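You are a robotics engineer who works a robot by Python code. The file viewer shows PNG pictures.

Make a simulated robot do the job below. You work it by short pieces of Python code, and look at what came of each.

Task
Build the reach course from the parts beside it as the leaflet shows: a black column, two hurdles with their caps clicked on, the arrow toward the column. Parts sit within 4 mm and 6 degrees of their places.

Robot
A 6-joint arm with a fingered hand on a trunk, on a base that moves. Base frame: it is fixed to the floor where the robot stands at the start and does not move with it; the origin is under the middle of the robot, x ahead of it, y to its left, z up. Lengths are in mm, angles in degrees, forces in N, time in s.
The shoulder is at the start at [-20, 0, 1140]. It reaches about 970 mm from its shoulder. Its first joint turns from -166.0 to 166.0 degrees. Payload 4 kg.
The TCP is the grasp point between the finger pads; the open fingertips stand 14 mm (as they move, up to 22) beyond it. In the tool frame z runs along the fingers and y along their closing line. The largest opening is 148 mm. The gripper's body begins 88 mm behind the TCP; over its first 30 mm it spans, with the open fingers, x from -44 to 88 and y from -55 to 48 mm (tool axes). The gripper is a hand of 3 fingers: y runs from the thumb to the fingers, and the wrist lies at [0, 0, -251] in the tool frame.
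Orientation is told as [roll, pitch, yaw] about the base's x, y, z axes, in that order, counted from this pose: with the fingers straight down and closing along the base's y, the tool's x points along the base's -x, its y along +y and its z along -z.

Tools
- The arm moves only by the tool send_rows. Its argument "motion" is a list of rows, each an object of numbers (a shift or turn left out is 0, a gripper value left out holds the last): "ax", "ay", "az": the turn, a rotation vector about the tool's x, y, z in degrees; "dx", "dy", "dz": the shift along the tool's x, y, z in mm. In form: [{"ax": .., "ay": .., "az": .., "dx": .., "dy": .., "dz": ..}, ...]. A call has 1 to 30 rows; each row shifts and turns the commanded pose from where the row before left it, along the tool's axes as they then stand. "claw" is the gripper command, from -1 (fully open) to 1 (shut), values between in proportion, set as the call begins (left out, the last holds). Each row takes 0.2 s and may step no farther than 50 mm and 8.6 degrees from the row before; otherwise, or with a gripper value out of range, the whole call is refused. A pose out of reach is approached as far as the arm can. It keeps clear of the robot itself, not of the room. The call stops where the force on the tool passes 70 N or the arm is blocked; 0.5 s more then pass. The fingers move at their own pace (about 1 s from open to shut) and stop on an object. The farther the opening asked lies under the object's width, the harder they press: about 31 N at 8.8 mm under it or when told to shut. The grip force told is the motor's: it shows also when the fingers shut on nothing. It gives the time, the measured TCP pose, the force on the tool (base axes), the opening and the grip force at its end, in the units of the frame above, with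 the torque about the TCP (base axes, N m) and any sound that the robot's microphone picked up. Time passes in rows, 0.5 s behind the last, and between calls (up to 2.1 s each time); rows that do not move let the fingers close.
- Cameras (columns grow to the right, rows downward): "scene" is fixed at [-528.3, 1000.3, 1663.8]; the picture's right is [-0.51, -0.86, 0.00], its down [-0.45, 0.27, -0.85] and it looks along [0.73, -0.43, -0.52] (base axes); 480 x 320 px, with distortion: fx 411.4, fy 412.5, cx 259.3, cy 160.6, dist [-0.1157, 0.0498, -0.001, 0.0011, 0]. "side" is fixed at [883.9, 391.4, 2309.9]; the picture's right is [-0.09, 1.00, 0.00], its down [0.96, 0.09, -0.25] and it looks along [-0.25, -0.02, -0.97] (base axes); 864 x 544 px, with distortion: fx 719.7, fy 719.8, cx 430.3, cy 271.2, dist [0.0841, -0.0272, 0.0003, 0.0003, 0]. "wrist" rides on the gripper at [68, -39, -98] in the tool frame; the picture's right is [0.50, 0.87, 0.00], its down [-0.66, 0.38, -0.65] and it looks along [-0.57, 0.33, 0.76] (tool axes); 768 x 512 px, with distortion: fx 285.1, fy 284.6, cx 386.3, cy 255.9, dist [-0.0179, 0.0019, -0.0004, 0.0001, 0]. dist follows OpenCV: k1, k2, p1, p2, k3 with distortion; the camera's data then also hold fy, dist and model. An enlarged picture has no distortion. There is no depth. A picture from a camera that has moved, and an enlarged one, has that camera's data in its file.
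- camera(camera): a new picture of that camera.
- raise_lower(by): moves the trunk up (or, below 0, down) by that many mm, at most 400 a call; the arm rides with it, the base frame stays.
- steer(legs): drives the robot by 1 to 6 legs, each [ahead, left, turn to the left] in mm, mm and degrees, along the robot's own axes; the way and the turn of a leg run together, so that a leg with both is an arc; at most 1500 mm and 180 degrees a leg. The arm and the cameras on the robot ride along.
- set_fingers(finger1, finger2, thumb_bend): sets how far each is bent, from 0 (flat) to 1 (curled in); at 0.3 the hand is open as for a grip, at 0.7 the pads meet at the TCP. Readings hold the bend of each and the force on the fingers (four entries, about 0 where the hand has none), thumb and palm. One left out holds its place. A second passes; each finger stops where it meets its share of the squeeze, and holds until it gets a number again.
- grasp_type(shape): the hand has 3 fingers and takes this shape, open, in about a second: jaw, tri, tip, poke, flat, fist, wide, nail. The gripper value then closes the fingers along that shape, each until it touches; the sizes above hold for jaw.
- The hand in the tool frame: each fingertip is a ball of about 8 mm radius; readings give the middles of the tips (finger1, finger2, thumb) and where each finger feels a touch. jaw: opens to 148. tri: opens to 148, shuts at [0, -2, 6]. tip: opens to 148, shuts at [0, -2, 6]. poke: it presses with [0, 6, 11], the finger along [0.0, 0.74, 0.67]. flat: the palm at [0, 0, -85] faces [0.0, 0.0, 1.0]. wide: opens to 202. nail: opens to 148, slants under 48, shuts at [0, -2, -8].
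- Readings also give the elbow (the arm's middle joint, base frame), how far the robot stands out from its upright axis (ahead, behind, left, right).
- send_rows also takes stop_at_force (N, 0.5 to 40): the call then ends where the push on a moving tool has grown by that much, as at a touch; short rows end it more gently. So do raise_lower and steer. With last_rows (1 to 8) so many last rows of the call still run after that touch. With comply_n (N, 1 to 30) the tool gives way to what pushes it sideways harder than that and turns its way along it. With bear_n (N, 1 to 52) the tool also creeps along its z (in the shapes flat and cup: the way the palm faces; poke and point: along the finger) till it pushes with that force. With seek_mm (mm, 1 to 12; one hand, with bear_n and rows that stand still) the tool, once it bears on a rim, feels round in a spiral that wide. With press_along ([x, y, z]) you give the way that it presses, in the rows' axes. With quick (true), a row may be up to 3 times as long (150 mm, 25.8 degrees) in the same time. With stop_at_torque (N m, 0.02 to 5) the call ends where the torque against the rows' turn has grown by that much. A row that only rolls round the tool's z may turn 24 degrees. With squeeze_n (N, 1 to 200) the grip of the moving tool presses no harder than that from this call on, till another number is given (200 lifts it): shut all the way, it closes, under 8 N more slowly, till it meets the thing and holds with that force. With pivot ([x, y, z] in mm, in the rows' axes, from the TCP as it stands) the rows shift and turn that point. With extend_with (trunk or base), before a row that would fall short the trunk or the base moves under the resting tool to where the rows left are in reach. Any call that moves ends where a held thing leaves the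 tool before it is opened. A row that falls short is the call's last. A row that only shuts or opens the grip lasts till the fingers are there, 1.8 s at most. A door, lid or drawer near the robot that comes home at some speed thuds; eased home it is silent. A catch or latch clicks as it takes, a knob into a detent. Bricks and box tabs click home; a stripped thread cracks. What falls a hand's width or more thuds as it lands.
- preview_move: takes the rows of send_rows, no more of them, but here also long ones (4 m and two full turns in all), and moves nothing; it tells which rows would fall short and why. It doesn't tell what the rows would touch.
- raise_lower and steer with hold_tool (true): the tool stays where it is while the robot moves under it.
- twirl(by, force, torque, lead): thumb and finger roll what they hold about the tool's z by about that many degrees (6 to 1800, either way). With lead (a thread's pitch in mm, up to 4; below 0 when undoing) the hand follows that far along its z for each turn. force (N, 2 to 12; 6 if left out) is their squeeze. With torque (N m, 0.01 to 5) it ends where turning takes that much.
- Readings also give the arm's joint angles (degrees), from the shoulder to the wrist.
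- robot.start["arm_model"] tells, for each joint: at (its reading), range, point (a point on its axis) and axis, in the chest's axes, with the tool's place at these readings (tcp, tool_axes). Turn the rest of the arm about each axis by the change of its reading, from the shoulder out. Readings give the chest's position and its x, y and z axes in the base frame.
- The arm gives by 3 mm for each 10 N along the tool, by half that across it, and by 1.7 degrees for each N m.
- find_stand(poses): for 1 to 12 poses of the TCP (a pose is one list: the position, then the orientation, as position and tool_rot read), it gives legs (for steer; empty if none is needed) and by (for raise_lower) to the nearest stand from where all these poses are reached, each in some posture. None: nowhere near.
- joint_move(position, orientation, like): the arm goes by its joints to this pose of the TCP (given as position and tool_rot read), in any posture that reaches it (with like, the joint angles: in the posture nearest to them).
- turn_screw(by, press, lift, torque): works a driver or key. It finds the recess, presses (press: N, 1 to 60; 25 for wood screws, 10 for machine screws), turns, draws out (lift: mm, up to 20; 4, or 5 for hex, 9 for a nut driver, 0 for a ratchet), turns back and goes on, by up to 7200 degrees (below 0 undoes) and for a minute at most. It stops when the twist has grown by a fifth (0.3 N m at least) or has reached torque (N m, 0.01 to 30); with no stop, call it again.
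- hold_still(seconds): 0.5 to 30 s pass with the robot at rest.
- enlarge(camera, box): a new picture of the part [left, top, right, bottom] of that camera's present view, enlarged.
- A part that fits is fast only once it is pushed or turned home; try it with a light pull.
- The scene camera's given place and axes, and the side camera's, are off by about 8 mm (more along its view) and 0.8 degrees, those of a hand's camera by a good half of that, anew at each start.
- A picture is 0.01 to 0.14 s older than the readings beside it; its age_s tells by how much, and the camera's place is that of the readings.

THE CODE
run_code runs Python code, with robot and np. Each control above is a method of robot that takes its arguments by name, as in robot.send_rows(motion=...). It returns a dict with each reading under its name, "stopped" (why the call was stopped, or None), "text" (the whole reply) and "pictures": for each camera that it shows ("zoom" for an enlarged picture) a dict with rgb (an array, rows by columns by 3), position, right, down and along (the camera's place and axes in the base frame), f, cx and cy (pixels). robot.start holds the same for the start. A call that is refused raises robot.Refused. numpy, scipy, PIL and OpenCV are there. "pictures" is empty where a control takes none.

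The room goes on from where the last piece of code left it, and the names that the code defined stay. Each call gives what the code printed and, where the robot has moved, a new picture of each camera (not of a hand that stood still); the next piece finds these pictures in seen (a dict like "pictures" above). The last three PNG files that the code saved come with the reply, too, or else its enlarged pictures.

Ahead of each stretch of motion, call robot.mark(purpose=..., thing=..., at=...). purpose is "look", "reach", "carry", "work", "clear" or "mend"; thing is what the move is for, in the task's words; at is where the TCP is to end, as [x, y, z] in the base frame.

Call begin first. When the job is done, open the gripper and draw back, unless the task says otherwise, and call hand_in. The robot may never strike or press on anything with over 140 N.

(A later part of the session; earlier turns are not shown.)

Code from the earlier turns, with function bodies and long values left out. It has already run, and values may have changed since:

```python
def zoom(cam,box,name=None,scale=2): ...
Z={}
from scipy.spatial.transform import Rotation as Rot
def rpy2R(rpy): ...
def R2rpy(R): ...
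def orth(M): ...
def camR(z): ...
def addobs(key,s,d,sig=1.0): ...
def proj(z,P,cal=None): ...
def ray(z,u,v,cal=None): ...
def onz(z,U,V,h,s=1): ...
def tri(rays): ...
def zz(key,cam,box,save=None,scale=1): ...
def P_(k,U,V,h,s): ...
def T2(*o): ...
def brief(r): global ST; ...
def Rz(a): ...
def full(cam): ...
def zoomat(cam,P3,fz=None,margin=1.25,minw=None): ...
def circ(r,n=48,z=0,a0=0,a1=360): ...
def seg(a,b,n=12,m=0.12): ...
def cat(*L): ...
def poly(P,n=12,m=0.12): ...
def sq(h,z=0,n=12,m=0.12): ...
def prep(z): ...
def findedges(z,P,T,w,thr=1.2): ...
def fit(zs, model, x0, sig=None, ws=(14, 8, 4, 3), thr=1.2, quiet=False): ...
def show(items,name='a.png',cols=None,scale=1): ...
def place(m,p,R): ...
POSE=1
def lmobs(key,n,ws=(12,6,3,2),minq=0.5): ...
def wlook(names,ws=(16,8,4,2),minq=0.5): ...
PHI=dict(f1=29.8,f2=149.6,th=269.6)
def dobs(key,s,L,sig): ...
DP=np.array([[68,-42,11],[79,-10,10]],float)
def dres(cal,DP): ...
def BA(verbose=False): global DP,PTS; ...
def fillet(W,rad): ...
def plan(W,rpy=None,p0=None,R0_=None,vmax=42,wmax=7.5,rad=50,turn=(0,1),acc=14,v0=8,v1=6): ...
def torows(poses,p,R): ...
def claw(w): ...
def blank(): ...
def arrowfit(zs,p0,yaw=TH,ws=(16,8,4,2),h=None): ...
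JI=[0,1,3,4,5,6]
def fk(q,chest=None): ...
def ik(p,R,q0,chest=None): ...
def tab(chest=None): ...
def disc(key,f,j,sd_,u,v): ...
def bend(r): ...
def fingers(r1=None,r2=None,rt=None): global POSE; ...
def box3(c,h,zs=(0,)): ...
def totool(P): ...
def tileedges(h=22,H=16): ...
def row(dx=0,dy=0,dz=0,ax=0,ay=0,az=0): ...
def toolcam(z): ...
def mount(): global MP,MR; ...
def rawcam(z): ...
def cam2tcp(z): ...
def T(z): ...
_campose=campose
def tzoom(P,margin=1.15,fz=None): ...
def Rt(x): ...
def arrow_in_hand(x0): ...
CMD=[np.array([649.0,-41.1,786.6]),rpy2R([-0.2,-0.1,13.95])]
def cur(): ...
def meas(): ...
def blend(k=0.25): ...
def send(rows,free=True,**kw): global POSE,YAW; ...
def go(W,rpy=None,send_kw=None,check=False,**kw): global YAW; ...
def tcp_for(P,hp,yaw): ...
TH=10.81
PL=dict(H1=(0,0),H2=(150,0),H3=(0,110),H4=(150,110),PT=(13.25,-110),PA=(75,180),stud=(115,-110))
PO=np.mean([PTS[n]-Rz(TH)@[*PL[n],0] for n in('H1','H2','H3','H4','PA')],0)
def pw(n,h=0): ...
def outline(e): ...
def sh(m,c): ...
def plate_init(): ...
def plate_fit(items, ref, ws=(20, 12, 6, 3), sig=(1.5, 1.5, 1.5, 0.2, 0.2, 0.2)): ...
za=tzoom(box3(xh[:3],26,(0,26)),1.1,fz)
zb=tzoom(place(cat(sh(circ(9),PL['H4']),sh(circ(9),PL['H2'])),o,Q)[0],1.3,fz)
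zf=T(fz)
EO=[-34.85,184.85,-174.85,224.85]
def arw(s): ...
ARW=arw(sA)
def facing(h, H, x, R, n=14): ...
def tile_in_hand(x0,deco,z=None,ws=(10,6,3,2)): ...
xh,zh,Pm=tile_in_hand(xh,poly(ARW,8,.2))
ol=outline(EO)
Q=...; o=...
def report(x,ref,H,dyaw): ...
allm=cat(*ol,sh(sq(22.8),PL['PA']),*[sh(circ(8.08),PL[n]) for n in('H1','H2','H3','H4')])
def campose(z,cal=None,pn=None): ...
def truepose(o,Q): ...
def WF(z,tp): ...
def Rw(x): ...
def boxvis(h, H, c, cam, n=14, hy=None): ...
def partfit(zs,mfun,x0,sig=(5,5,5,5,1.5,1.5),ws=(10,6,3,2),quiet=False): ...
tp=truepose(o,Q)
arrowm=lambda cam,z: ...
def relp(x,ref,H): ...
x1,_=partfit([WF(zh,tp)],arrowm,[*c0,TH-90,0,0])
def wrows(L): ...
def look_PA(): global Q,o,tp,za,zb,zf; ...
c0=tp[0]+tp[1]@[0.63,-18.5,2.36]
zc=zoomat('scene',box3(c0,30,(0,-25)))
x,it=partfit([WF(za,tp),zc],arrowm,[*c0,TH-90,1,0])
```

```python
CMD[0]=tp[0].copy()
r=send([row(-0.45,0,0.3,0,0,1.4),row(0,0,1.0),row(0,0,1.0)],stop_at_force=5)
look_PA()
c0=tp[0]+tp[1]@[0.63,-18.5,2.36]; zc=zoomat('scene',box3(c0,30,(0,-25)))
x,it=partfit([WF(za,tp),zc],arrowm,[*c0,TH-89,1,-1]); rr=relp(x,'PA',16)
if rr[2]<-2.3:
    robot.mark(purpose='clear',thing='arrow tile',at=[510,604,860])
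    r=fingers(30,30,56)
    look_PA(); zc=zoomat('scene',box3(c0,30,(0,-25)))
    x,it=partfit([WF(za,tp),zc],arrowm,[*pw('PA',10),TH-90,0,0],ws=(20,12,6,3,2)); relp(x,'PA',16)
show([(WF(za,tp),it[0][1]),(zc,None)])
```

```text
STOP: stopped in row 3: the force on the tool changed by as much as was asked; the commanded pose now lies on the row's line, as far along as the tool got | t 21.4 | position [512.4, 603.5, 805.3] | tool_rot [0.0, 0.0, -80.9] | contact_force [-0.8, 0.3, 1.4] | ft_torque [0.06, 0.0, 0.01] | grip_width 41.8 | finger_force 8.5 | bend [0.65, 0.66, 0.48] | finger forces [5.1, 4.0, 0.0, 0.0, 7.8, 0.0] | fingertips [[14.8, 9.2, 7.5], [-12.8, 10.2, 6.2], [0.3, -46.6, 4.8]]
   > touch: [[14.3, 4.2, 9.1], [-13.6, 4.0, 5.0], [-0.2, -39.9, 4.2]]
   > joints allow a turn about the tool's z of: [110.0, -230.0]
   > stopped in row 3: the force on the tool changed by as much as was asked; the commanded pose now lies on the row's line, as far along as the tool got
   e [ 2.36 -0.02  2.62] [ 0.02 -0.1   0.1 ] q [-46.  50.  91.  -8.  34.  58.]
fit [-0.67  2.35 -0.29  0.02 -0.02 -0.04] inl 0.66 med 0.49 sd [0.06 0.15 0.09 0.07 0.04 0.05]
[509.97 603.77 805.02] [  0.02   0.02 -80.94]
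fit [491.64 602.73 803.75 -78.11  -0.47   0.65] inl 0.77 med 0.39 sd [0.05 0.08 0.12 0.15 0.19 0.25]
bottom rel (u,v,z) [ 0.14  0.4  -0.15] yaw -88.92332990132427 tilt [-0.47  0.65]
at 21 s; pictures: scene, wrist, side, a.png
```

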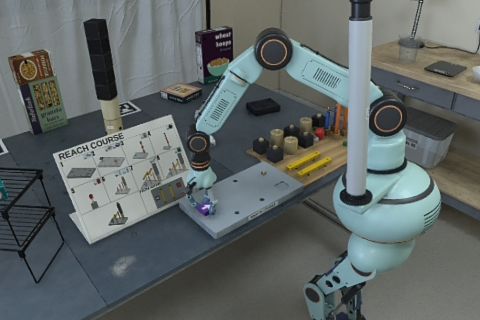

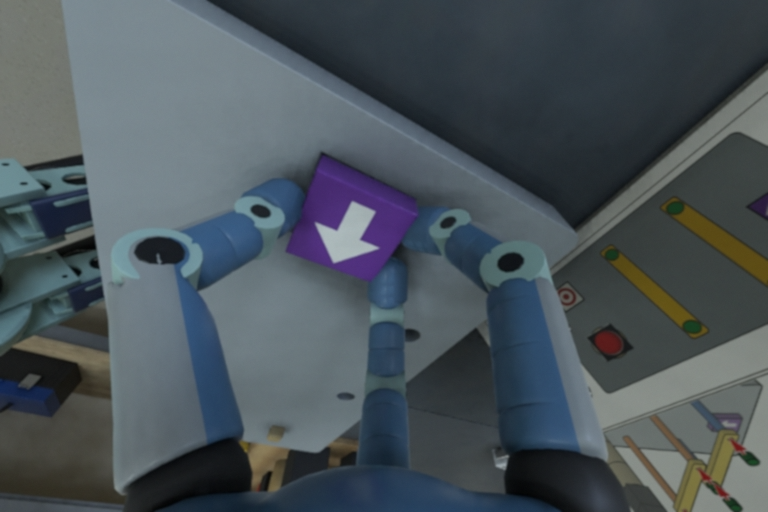

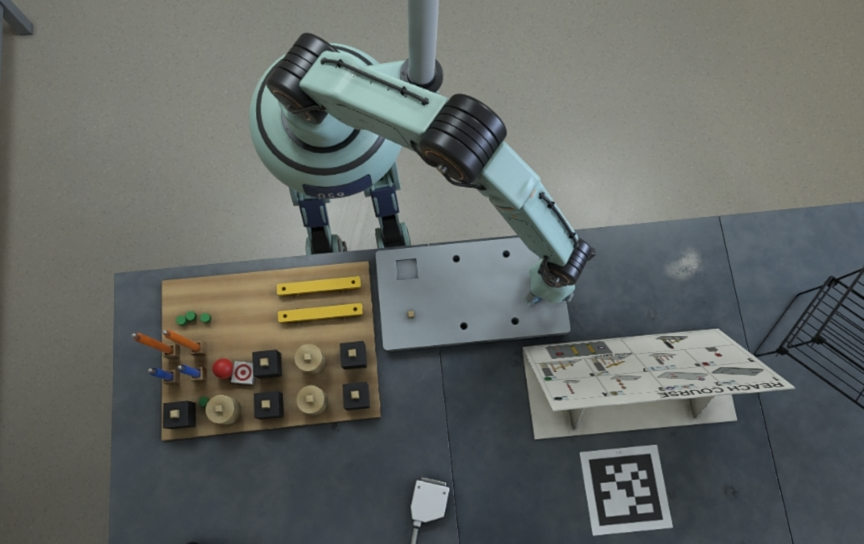

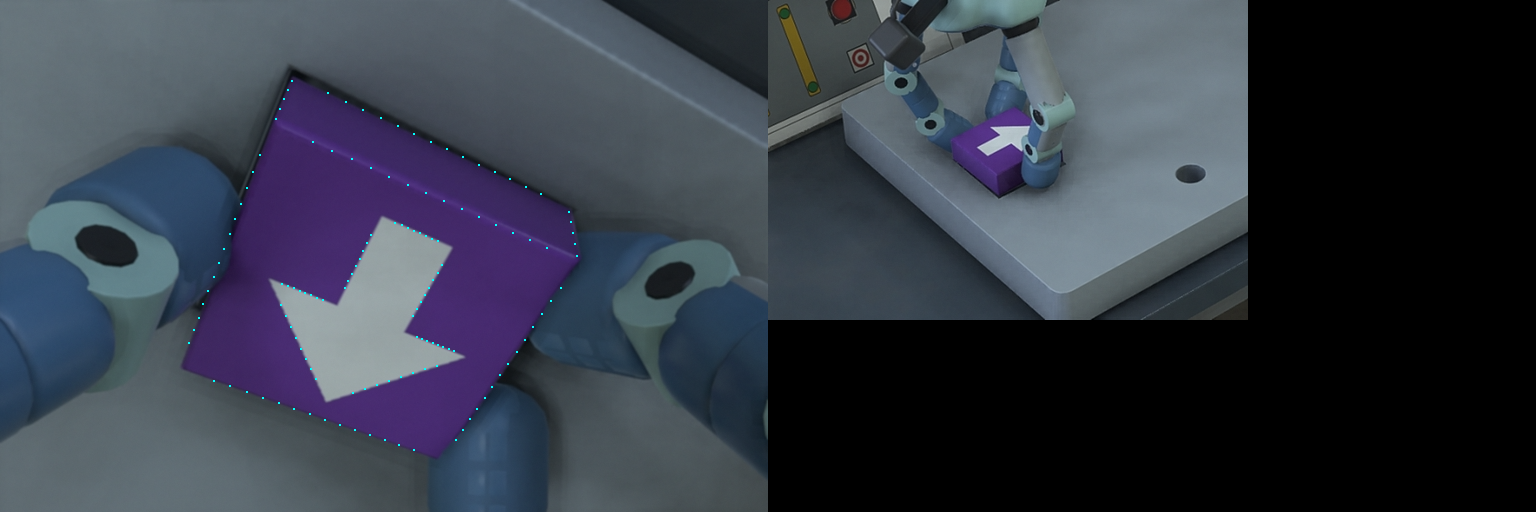

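```python
CMD[0]=tp[0].copy()
r=send([row(-0.6,0,0,0,0,0.9)])
robot.mark(purpose='clear',thing='arrow tile',at=[510,604,860])
r=fingers(30,30,56)
look_PA(); zc=zoomat('scene',box3(c0,30,(0,-25)))
x,it=partfit([WF(za,tp),zc],arrowm,[*pw('PA',10),TH-90,0,0],ws=(20,12,6,3,2)); relp(x,'PA',16)
show([(WF(za,tp),it[0][1]),(zc,None)])
```

```text
STOP: None | t 22.0 | position [512.4, 603.4, 806.0] | tool_rot [0.0, 0.1, -81.9] | contact_force [0.3, -0.6, 0.0] | ft_torque [0.03, 0.0, 0.0] | grip_width 42.0 | finger_force 7.9 | bend [0.65, 0.66, 0.51] | finger forces [4.4, 3.7, 0.0, 0.1, 7.0, 0.0] | fingertips [[14.8, 9.2, 7.5], [-12.6, 10.9, 6.3], [0.2, -47.8, 7.1]]
   > touch: [[13.6, 3.7, 8.3], [-11.7, 4.3, 6.5], [0.2, -40.2, 6.9]]
   > joints allow a turn about the tool's z of: [110.0, -230.0]
   e [2.33 0.23 0.98] [ 0.1   0.01 -0.1 ] q [-46.  50.  92.  -8.  34.  59.]
STOP: None | t 23.3 | position [512.6, 603.4, 805.8] | tool_rot [0.0, 0.0, -81.9] | contact_force [-0.2, -0.1, 0.2] | ft_torque [0.04, 0.01, 0.01] | grip_width 60.3 | finger_force 0.0 | bend [0.58, 0.59, 0.45] | finger forces [0.3, 0.0, 0.0, 0.0, 0.1, 0.0] | fingertips [[25.7, 14.0, 6.3], [-25.5, 16.0, 5.9], [-0.8, -57.1, 5.8]]
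   > mean force: [0.13, -0.12, 0.14]
   > touch: [[22.1, 16.8, 15.6], -, -]
   radii [29.3, 30.1, 57.1]
fit [-0.01  0.65 -0.34 -0.08  0.03 -0.17] inl 0.66 med 0.46 sd [0.06 0.14 0.09 0.08 0.04 0.04]
[510.03 603.1  804.89] [ -0.08  -0.01 -81.99]
fit [490.76 602.07 799.23 -79.05   0.48   0.16] inl 0.74 med 0.32 sd [0.05 0.08 0.12 0.16 0.19 0.24]
bottom rel (u,v,z) [-0.66  0.15 -4.68] yaw -89.86305252838653 tilt [0.48 0.16]
at 23 s; pictures: scene, wrist, side, a.png
```

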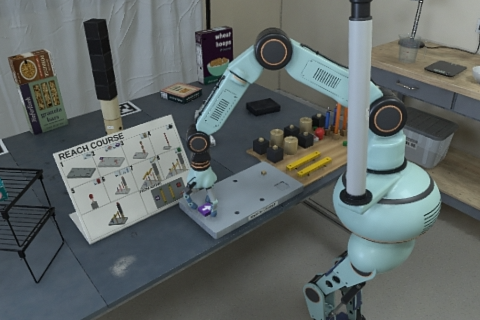

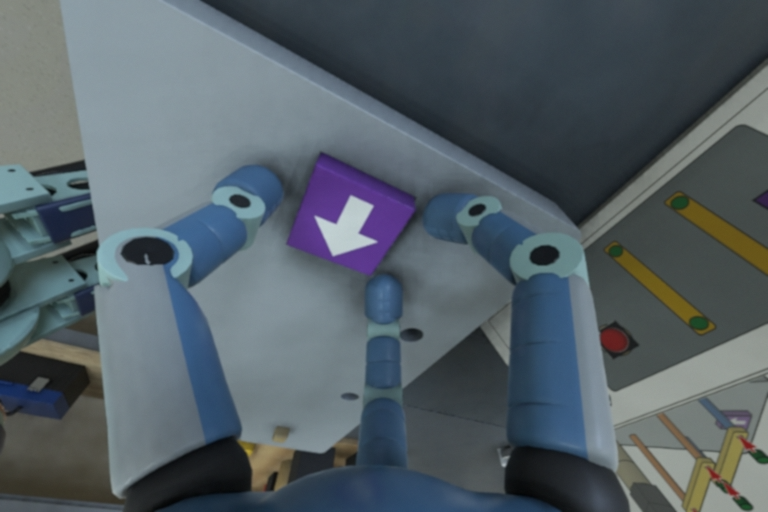

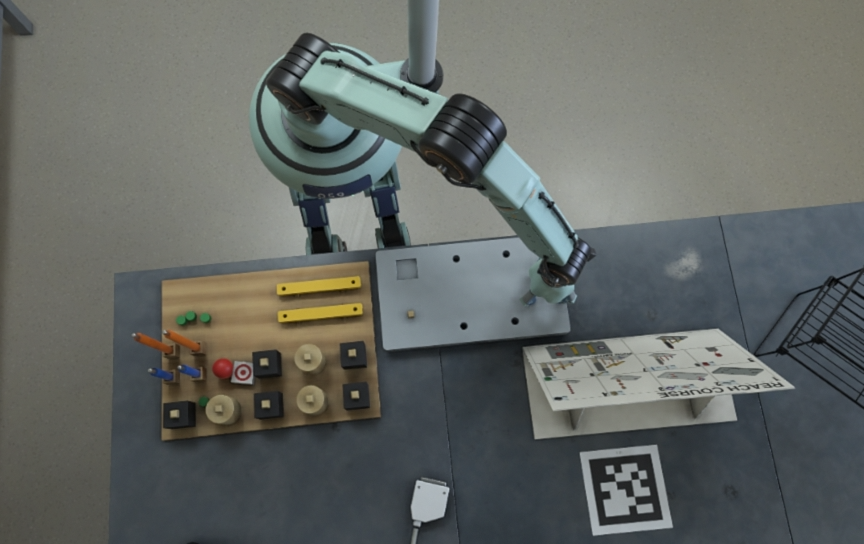

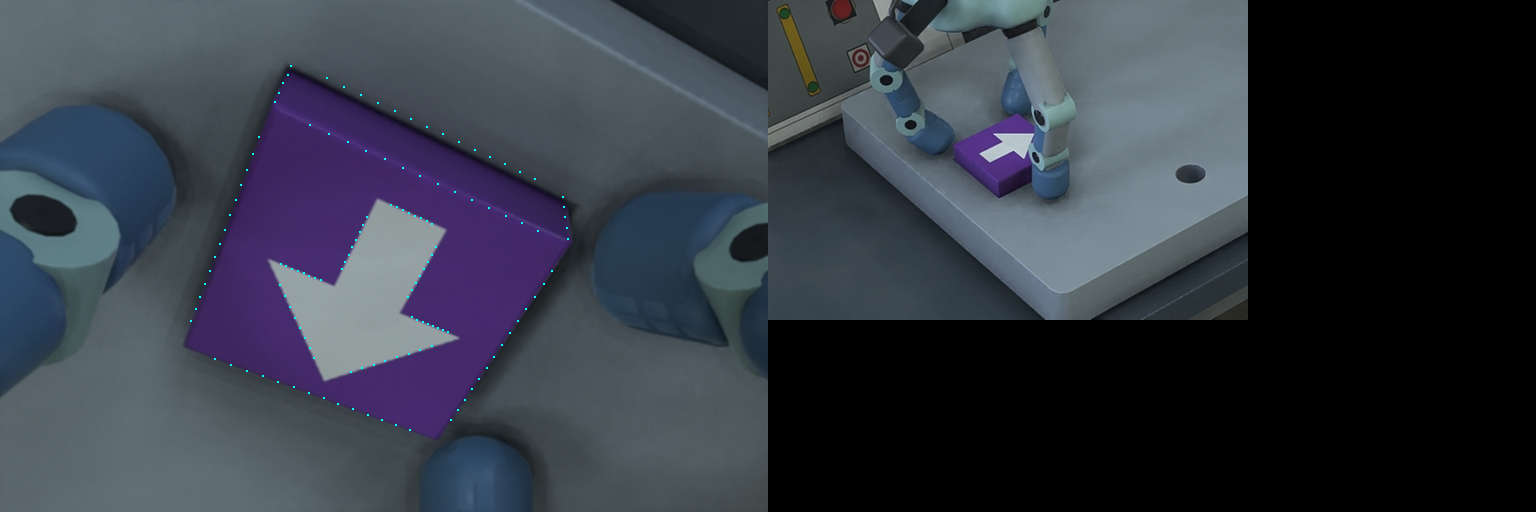

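```python
def disc(z,f,j,sd_,u,v):
    o_,d=ray(T(z),u,v);R=Rz(PHI[f]);o_=R.T@o_;d=R.T@d
    return (o_+d*(sd_*DP[j,2]-o_[1])/d[1])[[0,2]]
print('th56',disc(Z['g3'],'th',0,1,191,316),disc(Z['g3'],'th',1,1,524,149))
print('f30',disc(Z['g4'],'f1',0,-1,482,296),disc(Z['g4'],'f1',1,-1,244,139))
print('f17',disc(zf,'f1',0,-1,508,263),disc(zf,'f1',1,-1,447,224))
print('th46',disc(zf,'th',0,1,160,250),disc(zf,'th',1,1,261,211))
print('th47',disc(zf,'th',0,1,169,250),disc(zf,'th',1,1,262,208))
# present places of the parts on the board, from the side camera
ZB=PTS['tgt'][2]-16
print('board z',ZB)
zs2=zoomat('side',box3(PTS['tgt'],75)); 
tgm=lambda cam,z:cat(circ(17.6),circ(11.85),circ(5.95,24),boxvis(22,16,1.0,cam))
xT,it=partfit([zs2,Z['t5'] and zoomat('scene',box3(PTS['tgt'],60))][:1],tgm,[*PTS['tgt'],-1,0,0],sig=(5,5,.01,5,.01,.01))
def studm(h=7.0,z=12): return sq(h,z,6,.2)
cubem=lambda cam,z:boxvis(25,50,1.0,cam)
PART={}
for n in('K1','K2','K3','K4','K5'):
    c=PTS[n].copy();c[2]=ZB+50
    zq=zoomat('side',box3(c,45)); zr=Z['c2']
    PART[n],it2=partfit([zq],cubem,[*c,TH,0,0],sig=(3,3,.01,3,.01,.01),ws=(6,3,2))
print(PTS['ball'],PTS['W1t'],PTS['b2'],PTS['K2'])
show(it+it2)
```

```text
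th56 [ 68.54 -47.39] [ 58.98 -15.24]
f30 [ 56.07 -41.49] [45.76 -8.99]
f17 [ 46.07 -39.01] [32.81 -8.76]
th46 [ 66.04 -45.57] [ 51.81 -15.02]
th47 [ 64.55 -44.65] [ 52.06 -13.27]
board z 767.2871427488202
fit [736.91 -13.79 783.29  -0.86   0.     0.  ] inl 0.89 med 0.15 sd [0.04 0.05 0.01 0.3  0.01 0.01]
fit [ 833.83 -124.92  817.29   10.61   -0.     -0.  ] inl 0.91 med 0.19 sd [0.05 0.07 0.01 0.17 0.01 0.01]
fit [716.58  35.99 817.29  10.71  -0.    -0.  ] inl 0.90 med 0.33 sd [0.06 0.07 0.01 0.23 0.01 0.01]
fit [800.07  51.9  817.29  10.58  -0.    -0.  ] inl 0.88 med 0.25 sd [0.06 0.07 0.01 0.2  0.01 0.01]
fit [682.76 212.91 817.29  11.01  -0.    -0.  ] inl 0.98 med 0.33 sd [0.07 0.07 0.01 0.25 0.01 0.01]
fit [766.31 228.81 817.29  10.81  -0.    -0.  ] inl 0.86 med 0.31 sd [0.07 0.07 0.01 0.24 0.01 0.01]
[733.64 -52.49 798.37] [816.77 -36.43 826.59] [ 748.33 -105.64  900.45] [716.57  36.03 828.18]
at 23 s; pictures: a.png
```

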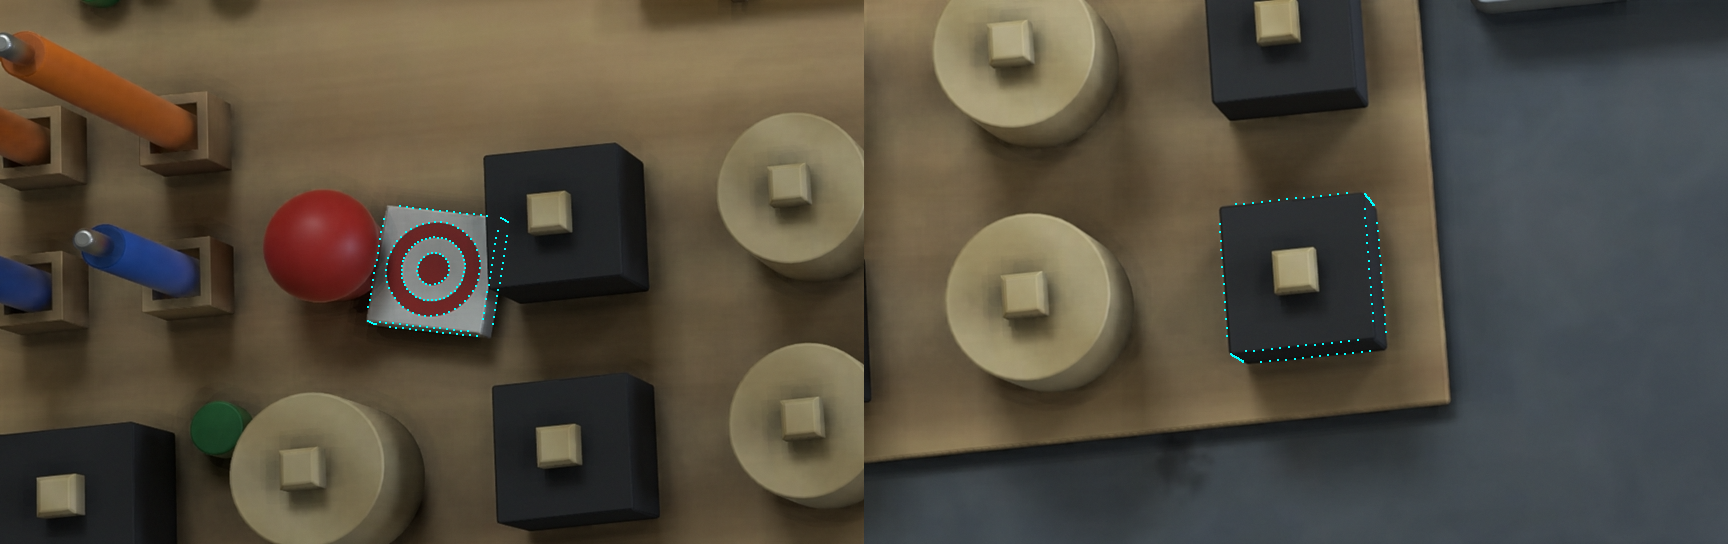

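```python
FR=[8,17,30,40,46,56,82]
FJ2=np.array([[40,-38],[46,-39],[56,-41.5],[62,-44],[65,-45.3],[68.5,-47.4],[66.5,-46.4]])
FJ3f=np.array([[24,-8],[32.8,-8.8],[45.8,-9],[55.6,-10.6],[60,-11.5],[66,-13],[78.2,-14.7]])
FJ3t=np.array([[24,-8],[31,-10],[41,-13],[49,-14.3],[52,-15],[59,-15.2],[78.2,-14.7]])
def fpts(k,r):
    I=lambda A:np.array([np.interp(r,FR,A[:,0]),np.interp(r,FR,A[:,1])])
    tip=np.array([r,6.]);j3=I(FJ3t if k==2 else FJ3f);j2=I(FJ2);b=np.array([38.,-91])
    Q_=[tip+(j3-tip)*t for t in(0,.33,.66)]+[j3+(j2-j3)*t for t in np.linspace(0,1,7)[:-1]]+[j2+(b-j2)*t for t in np.linspace(0,1,7)]
    Q_=np.array(Q_);a=np.radians([30,150,270][k])
    return np.c_[Q_[:,0]*np.cos(a),Q_[:,0]*np.sin(a),Q_[:,1]],np.r_[[10,10,10],[9.5]*6,[10.5]*7]
PALM=np.array([[35*np.cos(a),35*np.sin(a),z] for a in np.radians(np.arange(0,360,30)) for z in(-102,-120)]+[[73,-41,-103],[55,-32,-115]]+[[0,0,z] for z in(-160,-200,-251)]);PALMR=np.r_[[20]*24,[22,18],[45,50,60]]
def handpts(rs):
    L=[fpts(k,r) for k,r in enumerate(rs)]; return np.vstack([l[0] for l in L]+[PALM]),np.concatenate([l[1] for l in L]+[PALMR])
def dbox(P,c,h,z0,z1,yaw):
    q=(P-[c[0],c[1],(z0+z1)/2])@Rz(yaw); d=abs(q)-[*(h if np.ndim(h) else (h,h)),(z1-z0)/2]; return np.linalg.norm(np.maximum(d,0),axis=1)+np.minimum(d.max(1),0)
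def dcyl(P,c,r,z0,z1):
    d=np.c_[np.hypot(P[:,0]-c[0],P[:,1]-c[1])-r,abs(P[:,2]-(z0+z1)/2)-(z1-z0)/2]; return np.linalg.norm(np.maximum(d,0),axis=1)+np.minimum(d.max(1),0)
OB={}
for n in('K1','K2','K3','K4','K5'): OB[n]=lambda P,c=PART[n]:np.minimum(dbox(P,c,25,ZB,ZB+50,TH),dbox(P,c,8,ZB,ZB+62,TH))
for n in('W1','W2','W3'): OB[n]=lambda P,c=PTS[n+'t']:np.minimum(dcyl(P,c,28,ZB,ZB+60),dbox(P,c,8,ZB,ZB+72,TH))
OB['ball']=lambda P,c=PTS['ball']:np.minimum(np.linalg.norm(P-c,axis=1)-21.8,dcyl(P,c,15,ZB,ZB+25))
for n in('o1','o2','b1','b2'):
    OB[n]=lambda P,c=PTS[n]:np.minimum(dcyl(P,c,8,ZB,c[2]-22),dcyl(P,c,4,ZB,c[2]))
    OB['h'+n]=lambda P,c=PTS[n]:dbox(P,c,14,ZB,ZB+30,TH)
for n in('capA','capB','capC','capD'): OB[n]=lambda P,c=PTS[n]:dcyl(P,c,10,ZB,ZB+15)
def clear(p,R,rs,skip=(),names=None):
    P,rad=handpts(rs);P=P@R.T+p
    d={n:float((OB[n](P)-rad).min()) for n in (names or OB) if n not in skip}; n=min(d,key=d.get); return d[n],n
def contacts(c,yaw_rel,h=22,rt=6.5):
    # radial fingers on a square at c (tool xy), turned by yaw_rel (tool frame); returns radii, normals, margin to corner
    out=[];Q_=Rz(yaw_rel)[:2,:2]
    for a in np.radians([30,150,270]):
        d=Q_.T@[np.cos(a),np.sin(a)];o_=Q_.T@-np.array(c)
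        with np.errstate(divide='ignore'): t=(np.sign(d)*(h+rt)-o_)/d
        ax=int(np.argmin(t));r=t[ax];q=o_+r*d;n=np.zeros(2);n[ax]=np.sign(d[ax])
        out.append((r,q-rt*n,n,h-abs(q[1-ax]),np.degrees(np.arccos(abs(d[ax])))))
    return out
res=[];tc=xT[:3]
near=['K2','K3','W1','ball','o2','b2','hb2','ho2']
for psi in range(-180,180,5):
    R=rpy2R([0,0,psi]); yr=np.degrees(np.arctan2(*(R.T@Rz(xT[3])[:,0])[[1,0]]))
    for cx in np.arange(-26,27,2.):
        for cy in np.arange(-26,27,2.):
            C=contacts((cx,cy),yr)
            if min(c[0] for c in C)<10 or min(c[3] for c in C)<2.5 or max(c[4] for c in C)>72: continue
            p=np.array([tc[0],tc[1],tc[2]+2.5])-R@[cx,cy,0]
            rs=[c[0]+3/np.cos(np.radians(min(c[4],60)))*0.8+1.5 for c in C]
            d,n=clear(p,R,rs,names=near)
            if d>-4: res.append((round(d,1),n,psi,cx,cy,np.round([c[0] for c in C]).tolist(),[tuple(c[2].astype(int).tolist()) for c in C],np.round([c[1] for c in C]).tolist(),np.round([c[4] for c in C]).tolist()))
res.sort(key=lambda t:-t[0]); print(len(res))
sn=set()
for t in res:
    if t[2] not in sn: sn.add(t[2]); print(t)
```

```text
161
(0.7, 'K3', 35, np.float64(12.0), np.float64(-2.0), [37.0, 22.0, 34.0], [(-1, 0), (0, -1), (1, 0)], [[-22.0, -5.0], [17.0, -22.0], [22.0, 19.0]], [6.0, 24.0, 54.0])
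(0.6, 'K2', 155, np.float64(-4.0), np.float64(12.0), [34.0, 37.0, 21.0], [(1, 0), (-1, 0), (0, -1)], [[22.0, 18.0], [-22.0, -6.0], [17.0, -22.0]], [54.0, 6.0, 24.0])
(0.3, 'K2', -85, np.float64(-10.0), np.float64(-10.0), [19.0, 33.0, 38.0], [(0, -1), (1, 0), (-1, 0)], [[17.0, -22.0], [22.0, 16.0], [-22.0, -7.0]], [24.0, 54.0, 6.0])
(-0.4, 'ball', -80, np.float64(12.0), np.float64(-2.0), [42.0, 23.0, 33.0], [(0, -1), (0, 1), (-1, 0)], [[18.0, -22.0], [19.0, 22.0], [-22.0, 18.0]], [19.0, 41.0, 11.0])
(-0.5, 'W1', 160, np.float64(-8.0), np.float64(6.0), [29.0, 39.0, 27.0], [(1, 0), (-1, 0), (0, -1)], [[22.0, 19.0], [-22.0, 4.0], [18.0, -22.0]], [49.0, 11.0, 19.0])
(-1.0, 'W1', 40, np.float64(10.0), np.float64(2.0), [38.0, 25.0, 30.0], [(-1, 0), (0, -1), (1, 0)], [[-22.0, 2.0], [17.0, -22.0], [22.0, 18.0]], [11.0, 19.0, 49.0])
(-1.1, 'K3', 145, np.float64(-22.0), np.float64(8.0), [13.0, 51.0, 10.0], [(1, 0), (-1, 0), (1, 0)], [[22.0, 18.0], [-22.0, 2.0], [22.0, -3.0]], [64.0, 4.0, 56.0])
(-2.0, 'ball', -90, np.float64(0.0), np.float64(-2.0), [33.0, 33.0, 31.0], [(0, -1), (0, 1), (-1, 0)], [[18.0, -22.0], [19.0, 22.0], [-22.0, 0.0]], [29.0, 31.0, 1.0])
(-2.0, 'K3', 150, np.float64(-24.0), np.float64(4.0), [11.0, 51.0, 11.0], [(1, 0), (-1, 0), (1, 0)], [[22.0, 18.0], [-22.0, 9.0], [22.0, -2.0]], [59.0, 1.0, 61.0])
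(-2.3, 'ball', -95, np.float64(18.0), np.float64(-16.0), [25.0, 10.0, 43.0], [(1, 0), (0, 1), (-1, 0)], [[22.0, -1.0], [19.0, 22.0], [-22.0, 16.0]], [56.0, 26.0, 4.0])
(-2.5, 'K3', -100, np.float64(-2.0), np.float64(-22.0), [10.0, 18.0, 51.0], [(1, 0), (1, 0), (-1, 0)], [[22.0, -6.0], [22.0, 18.0], [-22.0, -7.0]], [51.0, 69.0, 9.0])
(-2.6, 'K3', 25, np.float64(18.0), np.float64(14.0), [51.0, 11.0, 14.0], [(-1, 0), (1, 0), (1, 0)], [[-22.0, 1.0], [22.0, -4.0], [22.0, 18.0]], [4.0, 56.0, 64.0])
(-2.8, 'W1', -75, np.float64(2.0), np.float64(-8.0), [29.0, 28.0, 38.0], [(0, -1), (1, 0), (-1, 0)], [[15.0, -22.0], [22.0, 19.0], [-22.0, 10.0]], [14.0, 44.0, 16.0])
(-2.9, 'W1', 45, np.float64(6.0), np.float64(6.0), [38.0, 29.0, 28.0], [(-1, 0), (0, -1), (1, 0)], [[-22.0, 10.0], [16.0, -22.0], [22.0, 19.0]], [16.0, 14.0, 44.0])
(-3.0, 'ball', 140, np.float64(-16.0), np.float64(0.0), [20.0, 41.0, 25.0], [(0, 1), (-1, 0), (1, 0)], [[19.0, 22.0], [-22.0, 4.0], [22.0, -10.0]], [21.0, 9.0, 51.0])
(-3.1, 'K3', 30, np.float64(16.0), np.float64(18.0), [51.0, 11.0, 11.0], [(-1, 0), (1, 0), (1, 0)], [[-22.0, 8.0], [22.0, -3.0], [22.0, 16.0]], [1.0, 61.0, 59.0])
(-3.2, 'ball', -70, np.float64(20.0), np.float64(0.0), [48.0, 16.0, 28.0], [(0, -1), (0, 1), (0, 1)], [[15.0, -22.0], [19.0, 22.0], [-19.0, 22.0]], [9.0, 51.0, 69.0])
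(-3.3, 'ball', 170, np.float64(-10.0), np.float64(-18.0), [14.0, 26.0, 48.0], [(0, 1), (0, 1), (0, -1)], [[18.0, 22.0], [-17.0, 22.0], [15.0, -22.0]], [51.0, 69.0, 9.0])
(-3.7, 'W1', 165, np.float64(-10.0), np.float64(2.0), [26.0, 40.0, 30.0], [(1, 0), (-1, 0), (0, -1)], [[22.0, 18.0], [-22.0, 11.0], [17.0, -22.0]], [44.0, 16.0, 14.0])
(-3.9, 'K3', 20, np.float64(20.0), np.float64(8.0), [51.0, 11.0, 20.0], [(-1, 0), (1, 0), (1, 0)], [[-22.0, -8.0], [22.0, -8.0], [22.0, 19.0]], [9.0, 51.0, 69.0])
at 23 s; pictures: none, as the robot has not moved
```

```python
def silcyl(cam,r,z0,z1,n=12):
    d=np.hypot(cam[0],cam[1]);a=np.arctan2(cam[1],cam[0]);b=np.arccos(min(r/d,1))
    return cat(*[seg((r*np.cos(a+s*b),r*np.sin(a+s*b),z0),(r*np.cos(a+s*b),r*np.sin(a+s*b),z1),n) for s in(-1,1)])
def silsph(cam,r,n=48,c=(0,0,0)):
    v=np.array(cam)-c;d=np.linalg.norm(v);v=v/d;a=np.cross(v,[0,0,1.]);a/=np.linalg.norm(a);b=np.cross(v,a);t=np.linspace(0,2*np.pi,n,endpoint=False)[:,None]
    return c+v*r*r/d+r*np.sqrt(1-r*r/d/d)*(a*np.cos(t)+b*np.sin(t)),-a*np.sin(t)+b*np.cos(t)
def arc(cam,r,z,half=80,n=24,far=False):
    a=np.degrees(np.arctan2(cam[1],cam[0]))+(180 if far else 0); return circ(r,n,z,a-half,a+half)
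zs_=[Z['s2'],Z['c1'],Z['wf3'],Z['t3']]
xb=fit(zs_,lambda x,z:place(silsph(campose(z)[0]-x[:3],x[3]),x[:3],np.eye(3)),[*PTS['ball'],21.8],ws=(6,3,2))
zs_=[Z['c1'],Z['wf3'],Z['t3']]
xf=fit(zs_,lambda x,z:place(cat(arc(campose(z)[0]-xb[:3],x[0],0.5),silcyl(campose(z)[0]-xb[:3],x[0],1,12)),np.r_[xb[:2],ZB],np.eye(3)),[15],ws=(8,4,2))
BALL=xb; PTS['ball']=xb[:3]
az=5.;d_=Rz(az)[:,0]; p0=np.r_[(tc+d_*(22+12-82))[:2],785.8]; R=rpy2R([0,0,az-30]); print(p0)
for rr_ in(82,70,60,48): print(rr_,[ (n,round(clear(p0,R,[18,rr_,18],names=[n])[0],1)) for n in near])
for s in(8,16,24): print(s,clear(p0-d_*s,R,[18,48,18],names=near))
for dz in(0,-60):
    ch={'chest position':np.array(ST['chest position'])+[0,0,dz],'chest axes':ST['chest axes']}
    for pp,y in(((465,302,804),-19),((481,325,804),-109),((504,309,804),-199)):
        print(dz,y,ik(np.array(pp,float),rpy2R([0,0,y]),[-20,30,0,130,0,20,-70-y],ch)[0][JI].round())
```

```text
fit [733.47 -52.64 798.25  20.7 ] inl 0.76 med 0.54 sd [0.1  0.09 0.17 0.06]
fit [17.01] inl 0.76 med 0.40 sd [0.07]
[689.09 -17.97 785.8 ]
82 [('K2', 10.5), ('K3', 24.8), ('W1', 14.6), ('ball', 20.8), ('o2', 34.9), ('b2', 43.5), ('hb2', 63.6), ('ho2', 42.3)]
70 [('K2', 10.5), ('K3', 29.6), ('W1', 23.2), ('ball', 17.3), ('o2', 34.9), ('b2', 43.5), ('hb2', 63.6), ('ho2', 42.3)]
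60 [('K2', 10.5), ('K3', 32.3), ('W1', 26.5), ('ball', 13.6), ('o2', 34.9), ('b2', 43.5), ('hb2', 63.6), ('ho2', 42.3)]
48 [('K2', 10.5), ('K3', 34.9), ('W1', 28.5), ('ball', 10.0), ('o2', 34.9), ('b2', 43.5), ('hb2', 63.6), ('ho2', 42.3)]
8 (7.759182997899604, 'ball')
16 (7.076711394967386, 'ball')
24 (7.201568358612942, 'ball')
0 -19 [-24.  34. 144.  35.  -5. -67.]
0 -109 [-25.  35. 139. -85.   3. 143.]
0 -199 [-21.  35. 138. -57.   3. 201.]
-60 -19 [-24.  22. 146. -23.   7.  -9.]
-60 -109 [-26.  23. 141. -17.  10.  75.]
-60 -199 [-21.  24. 139. -13.  11. 157.]
at 23 s; pictures: none, as the robot has not moved
```

```python
CMD[0]=np.array([511.0,603.2,805.2])
OB.pop('arrow',None)
robot.mark(purpose='reach',thing='target tile',at=[689,-18,786])
p,_=cur()
r=go([[p[0],p[1],870],[625,150,905],[689,-18,905]],[0,0,-25],turn=(0.12,0.9),rad=[45,90])
r=robot.raise_lower(by=-70); POSE+=1; brief(r); print(r['text'])
```

```text
19 rows STOP: None | t 27.5 | position [688.2, -18.5, 903.8] | tool_rot [-0.1, 0.0, -25.3] | contact_force [-0.7, -1.0, -0.2] | ft_torque [0.02, -0.04, -0.03] | grip_width 61.3 | finger_force 0.0 | bend [0.58, 0.58, 0.45] | finger forces [0.0, 0.0, 0.0, 0.1, 0.1, 0.0] | fingertips [[26.1, 15.6, 6.1], [-26.2, 14.8, 6.1], [-0.3, -55.9, 5.4]]
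   > joints allow a turn about the tool's z of: [260.0, -80.0]
   e [-0.8 -0.5 -1.2] [-0.09  0.04 -0.3 ] q [ 32.  30. 112.   6.  33. -88.]
STOP: None | t 28.9 | position [690.1, -17.5, 835.6] | tool_rot [-0.2, 0.0, -25.1] | contact_force [-0.8, 0.0, -0.1] | ft_torque [0.0, 0.0, 0.02] | grip_width 61.3 | finger_force 0.1 | bend [0.58, 0.58, 0.45] | finger forces [0.0, 0.0, 0.1, 0.1, 0.0, 0.0] | fingertips [[26.1, 15.6, 6.1], [-26.2, 14.8, 6.1], [-0.3, -55.9, 5.4]]
t: 28.9
position: [690.1, -17.5, 835.6]
tool_rot: [-0.2, 0.0, -25.1]
contact_force: [-0.8, 0.0, -0.1]
ft_torque: [0.0, 0.0, 0.02]
grip_width: 61.3
finger_force: 0.1
shape: fingers
bend: [0.58, 0.58, 0.45]
finger forces: [0.0, 0.0, 0.1, 0.1, 0.0, 0.0]
fingertips: [[26.1, 15.6, 6.1], [-26.2, 14.8, 6.1], [-0.3, -55.9, 5.4]]
joint angles: [31.4, 27.5, 0.0, 108.8, 8.5, 35.5, -88.3]
elbow: [478.1, 69.8, 1345.9]
trunk travel left (down, up): [-218.0, 98.0]
robot x, y, heading: [263.8, 130.9, 14.4]
stands out: [447.0, 304.0, 335.0, 316.0]
chest position: [199.5, 111.6, 1070.3]
chest axes: [[0.9538, 0.2463, -0.1722], [-0.25, 0.9683, 0.0001], [0.1668, 0.043, 0.9851]]
at 29 s; pictures: scene, wrist, side
```

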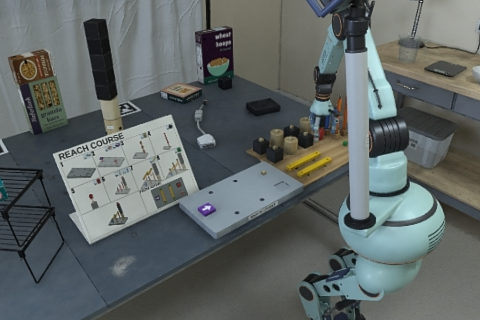

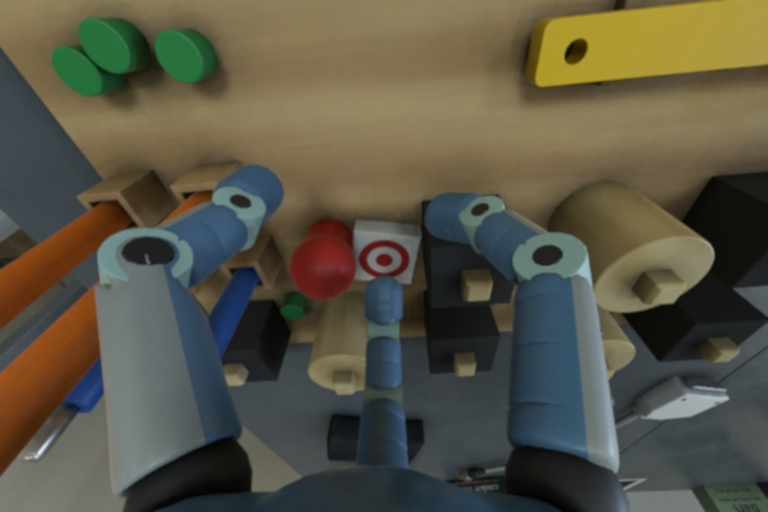

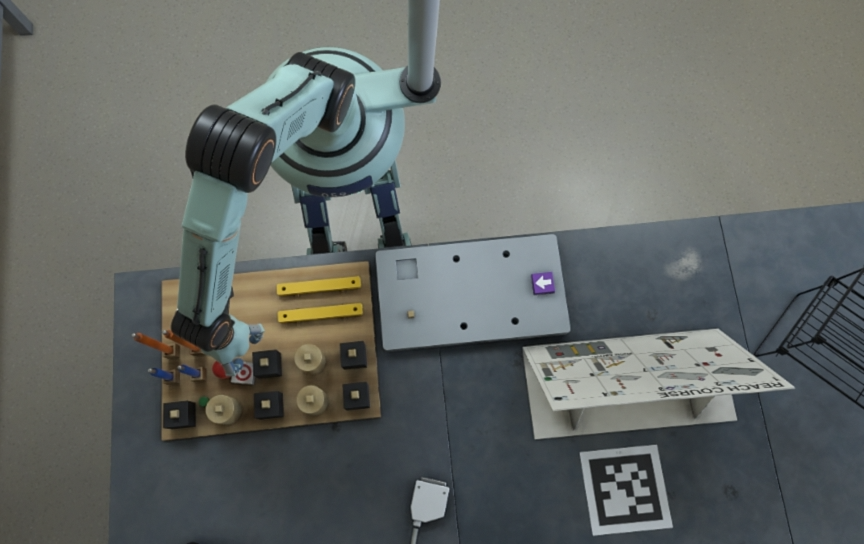

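```python
tab()
for pp,y in(((465,302,804),-19),((481,325,804),-109)): print(y,ik(np.array(pp,float),rpy2R([0,0,y]),[-20,30,0,130,0,20,-70-y])[0][JI].round())
CMD[0]=np.array([689.5,-17.8,835.2]); CMD[1]=rpy2R([-0.1,0,-25.1])
def locate(mfun,xw,P,ws=(24,14,8,4,2),sig=(3,3,2,1),fz=None,verbose=True):
    # a part at the known place xw seen by the wrist camera: gives the true TCP pose
    p,R=cur(); z=tzoom((P-p)@R,1.2,fz); w=WF(z,(p,R))
    m=mfun(Rw(xw[3:]).T@(campose(w)[0]-xw[:3]),w)
    x=fit([w],lambda x,z:place(m,x[:3],Rw([x[3],0,0])),xw[:4],sig,ws=ws,quiet=not verbose)
    return x,w,place(m,x[:3],Rw([x[3],0,0]))[0]
x,w,Pm=locate(tgm,xT,box3(xT,30,(0,-16)),sig=(3,3,1,1)); print('seen - known',x[:3]-xT[:3])
CMD[0]=CMD[0]-(x[:3]-xT[:3])
r=fingers(18,82,18)
show([(w,Pm)])
```

```text
arrow [  36.   31.  114.   13.   27. -133.] 0.0
tgt [ 29.  37.  99.   8.  36. -21.] 0.0
PA [-47.  40.  93. -11.  40.  60.] 0.0
PT [-22.  18. 140. -17.  13.  42.] 0.0
col0 [-16.  20. 123.  -6.  27.  25.] 0.0
colT [-20.  -3.  72.  -3. 102.  23.] 0.0
H1 [-41.   3. 127.  -9.  44.  52.] 0.0
H3 [-50.  22. 115. -13.  37.  64.] 0.0
bar1 [ 14.  19. 142.  14.  10. -24.] 0.0
bar2 [ 13.  23. 131.   8.  17. -15.] 0.0
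K1 [  37.   52.   64.    7.   56. -126.] 0.0
via [-28. -13. 134.  -6.  51.  36.] 0.0
-19 [-23.  16. 143. -20.  12. -14.]
-109 [-25.  18. 139. -17.  15.  74.]
fit [736.55 -13.5  783.54  -0.38] inl 0.74 med 0.44 sd [0.13 0.03 0.16 0.15]
seen - known [-0.36  0.29  0.26]
STOP: None | t 30.2 | position [689.9, -17.6, 835.6] | tool_rot [-0.2, 0.0, -25.1] | contact_force [-1.6, 0.4, 0.4] | ft_torque [0.0, -0.01, -0.01] | grip_width 24.8 | finger_force 0.1 | bend [0.64, 0.42, 0.62] | finger forces [0.1, 0.0, 0.0, 0.0, 0.1, 0.0] | fingertips [[16.3, 9.4, 5.7], [-52.3, 31.0, 7.9], [0.6, -26.4, 7.6]]
   > mean force: [-0.01, -0.19, -0.19]
   radii [18.8, 60.8, 26.4]
at 30 s; pictures: scene, wrist, side, a.png
```

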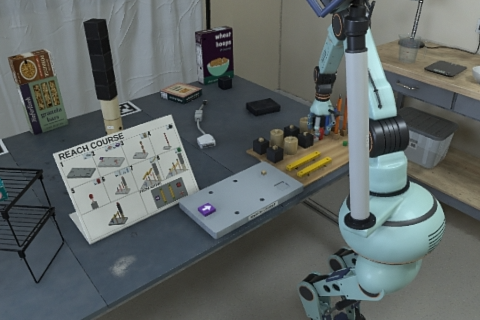

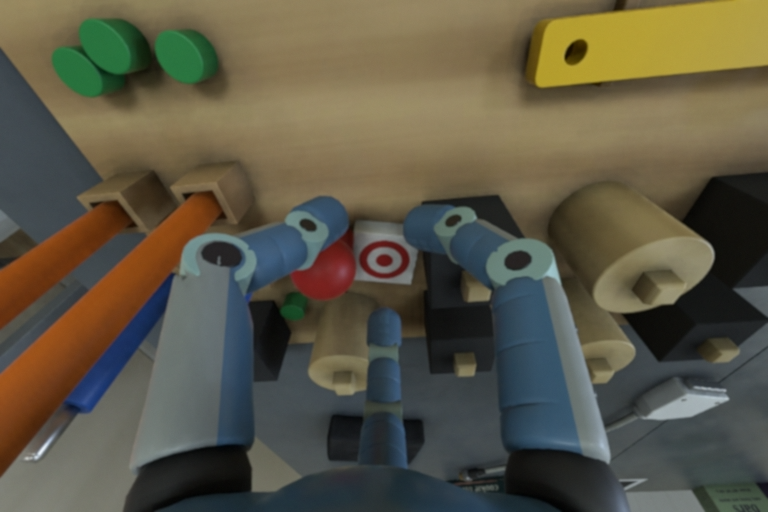

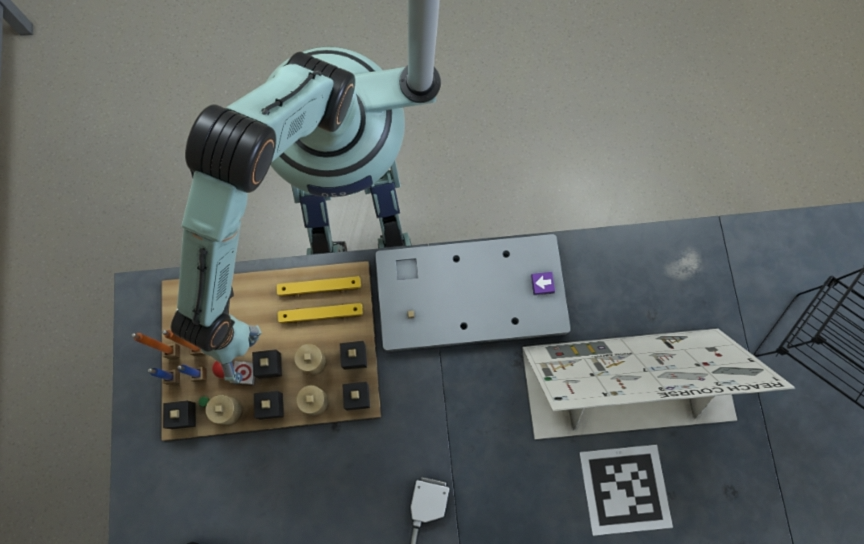

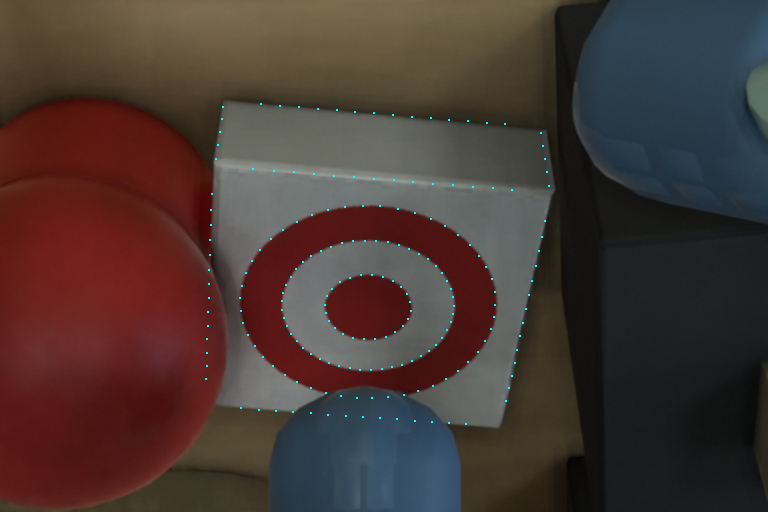

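```python
r=go([[p0[0],p0[1],806]],[0,0,-25],vmax=10)
print([round(float(np.hypot(t[0],t[1])),1) for t in r['fingertips']])
x,w,Pm=locate(tgm,xT,box3(xT,30,(0,-16)),sig=(3,3,1,1)); print('seen - known',x[:3]-xT[:3],'tool',totool(x[:3]))
blank()
```

```text
3 rows STOP: None | t 31.3 | position [689.4, -18.3, 805.3] | tool_rot [0.2, 0.1, -25.0] | contact_force [-0.3, -0.6, -0.8] | ft_torque [0.02, -0.03, 0.02] | grip_width 18.2 | finger_force 0.1 | bend [0.64, 0.33, 0.64] | finger forces [0.0, 0.0, 0.0, 0.0, 0.1, 0.0] | fingertips [[16.3, 9.4, 5.7], [-65.9, 38.0, 7.2], [0.7, -18.8, 5.0]]
   > joints allow a turn about the tool's z of: [260.0, -80.0]
   e [ 0.31 -0.33 -0.7 ] [ 0.22  0.01 -0.  ] q [ 31.  31. 109.  10.  32. -90.]
[18.8, 76.1, 18.8]
fit [736.8  -13.28 783.72  -0.59] inl 0.84 med 0.43 sd [0.12 0.02 0.11 0.14]
seen - known [-0.11  0.51  0.43] tool [-41.16  24.43  22.11]
at 31 s; pictures: scene, wrist, side, a.png
```

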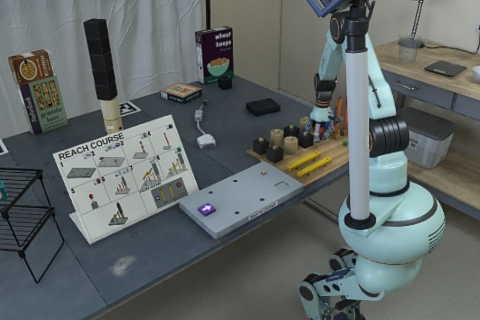

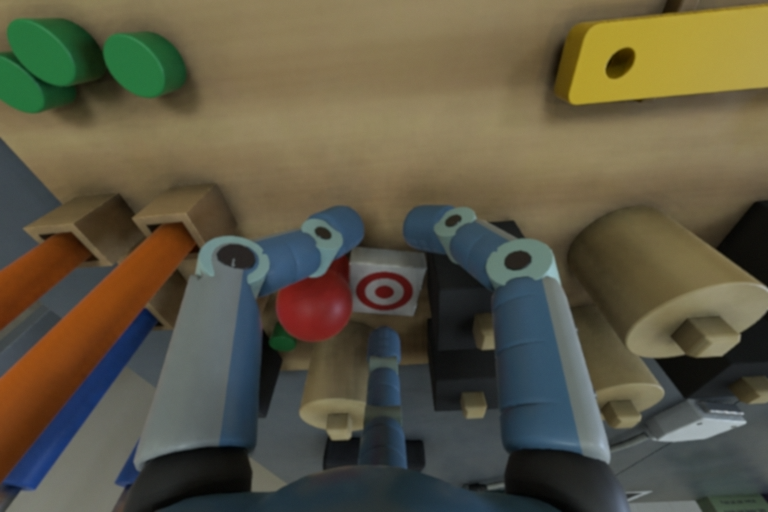

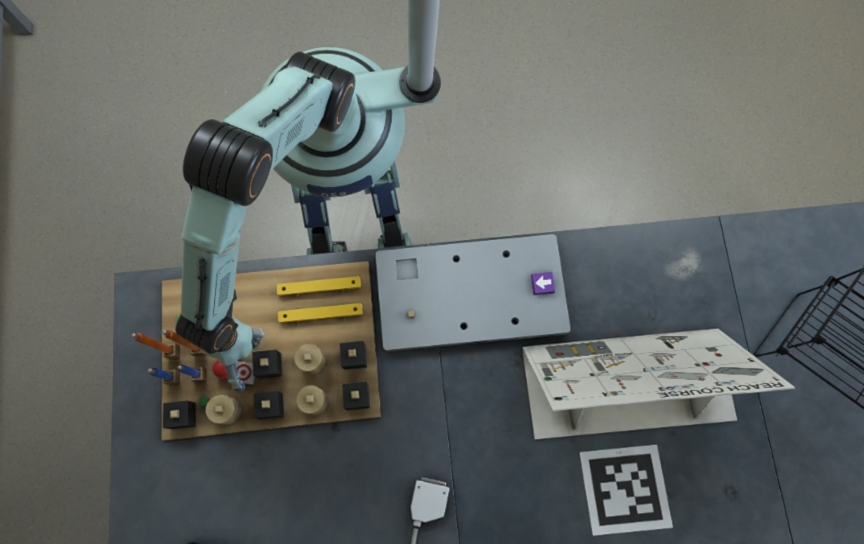

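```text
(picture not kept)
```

```python
p,R=cur()
g=p+5.5*d_+[0,0.4,-19.7]
r=go([[g[0],g[1],p[2]-3],g],None,dict(stop_at_force=3),vmax=7,rad=3)
print([round(float(np.hypot(t[0],t[1])),1) for t in r['fingertips']])
x,w,Pm=locate(tgm,xT,box3(xT,30,(0,-16)),sig=(3,3,1,1)); print('seen - known',x[:3]-xT[:3],'tool',totool(x[:3]))
show([(w,Pm)])
```

```text
4 rows STOP: None | t 32.5 | position [695.0, -18.2, 786.2] | tool_rot [0.1, 0.1, -24.9] | contact_force [-0.4, 0.1, 0.4] | ft_torque [0.02, 0.01, 0.02] | grip_width 18.2 | finger_force 0.1 | bend [0.64, 0.3, 0.64] | finger forces [0.0, 0.0, 0.1, 0.1, 0.0, 0.0] | fingertips [[16.3, 9.4, 5.7], [-70.3, 40.4, 6.5], [0.7, -18.8, 5.0]]
   > joints allow a turn about the tool's z of: [260.0, -80.0]
   e [ 0.35 -1.02  0.08] [0.08 0.05 0.1 ] q [ 31.  34. 108.  10.  30. -90.]
[18.8, 81.1, 18.8]
fit [736.77 -14.01 784.35  -0.48] inl 0.83 med 0.40 sd [0.13 0.03 0.1  0.16]
seen - known [-0.14 -0.22  1.06] tool [-36.66  20.85   1.79]
at 32 s; pictures: scene, wrist, side, a.png
```

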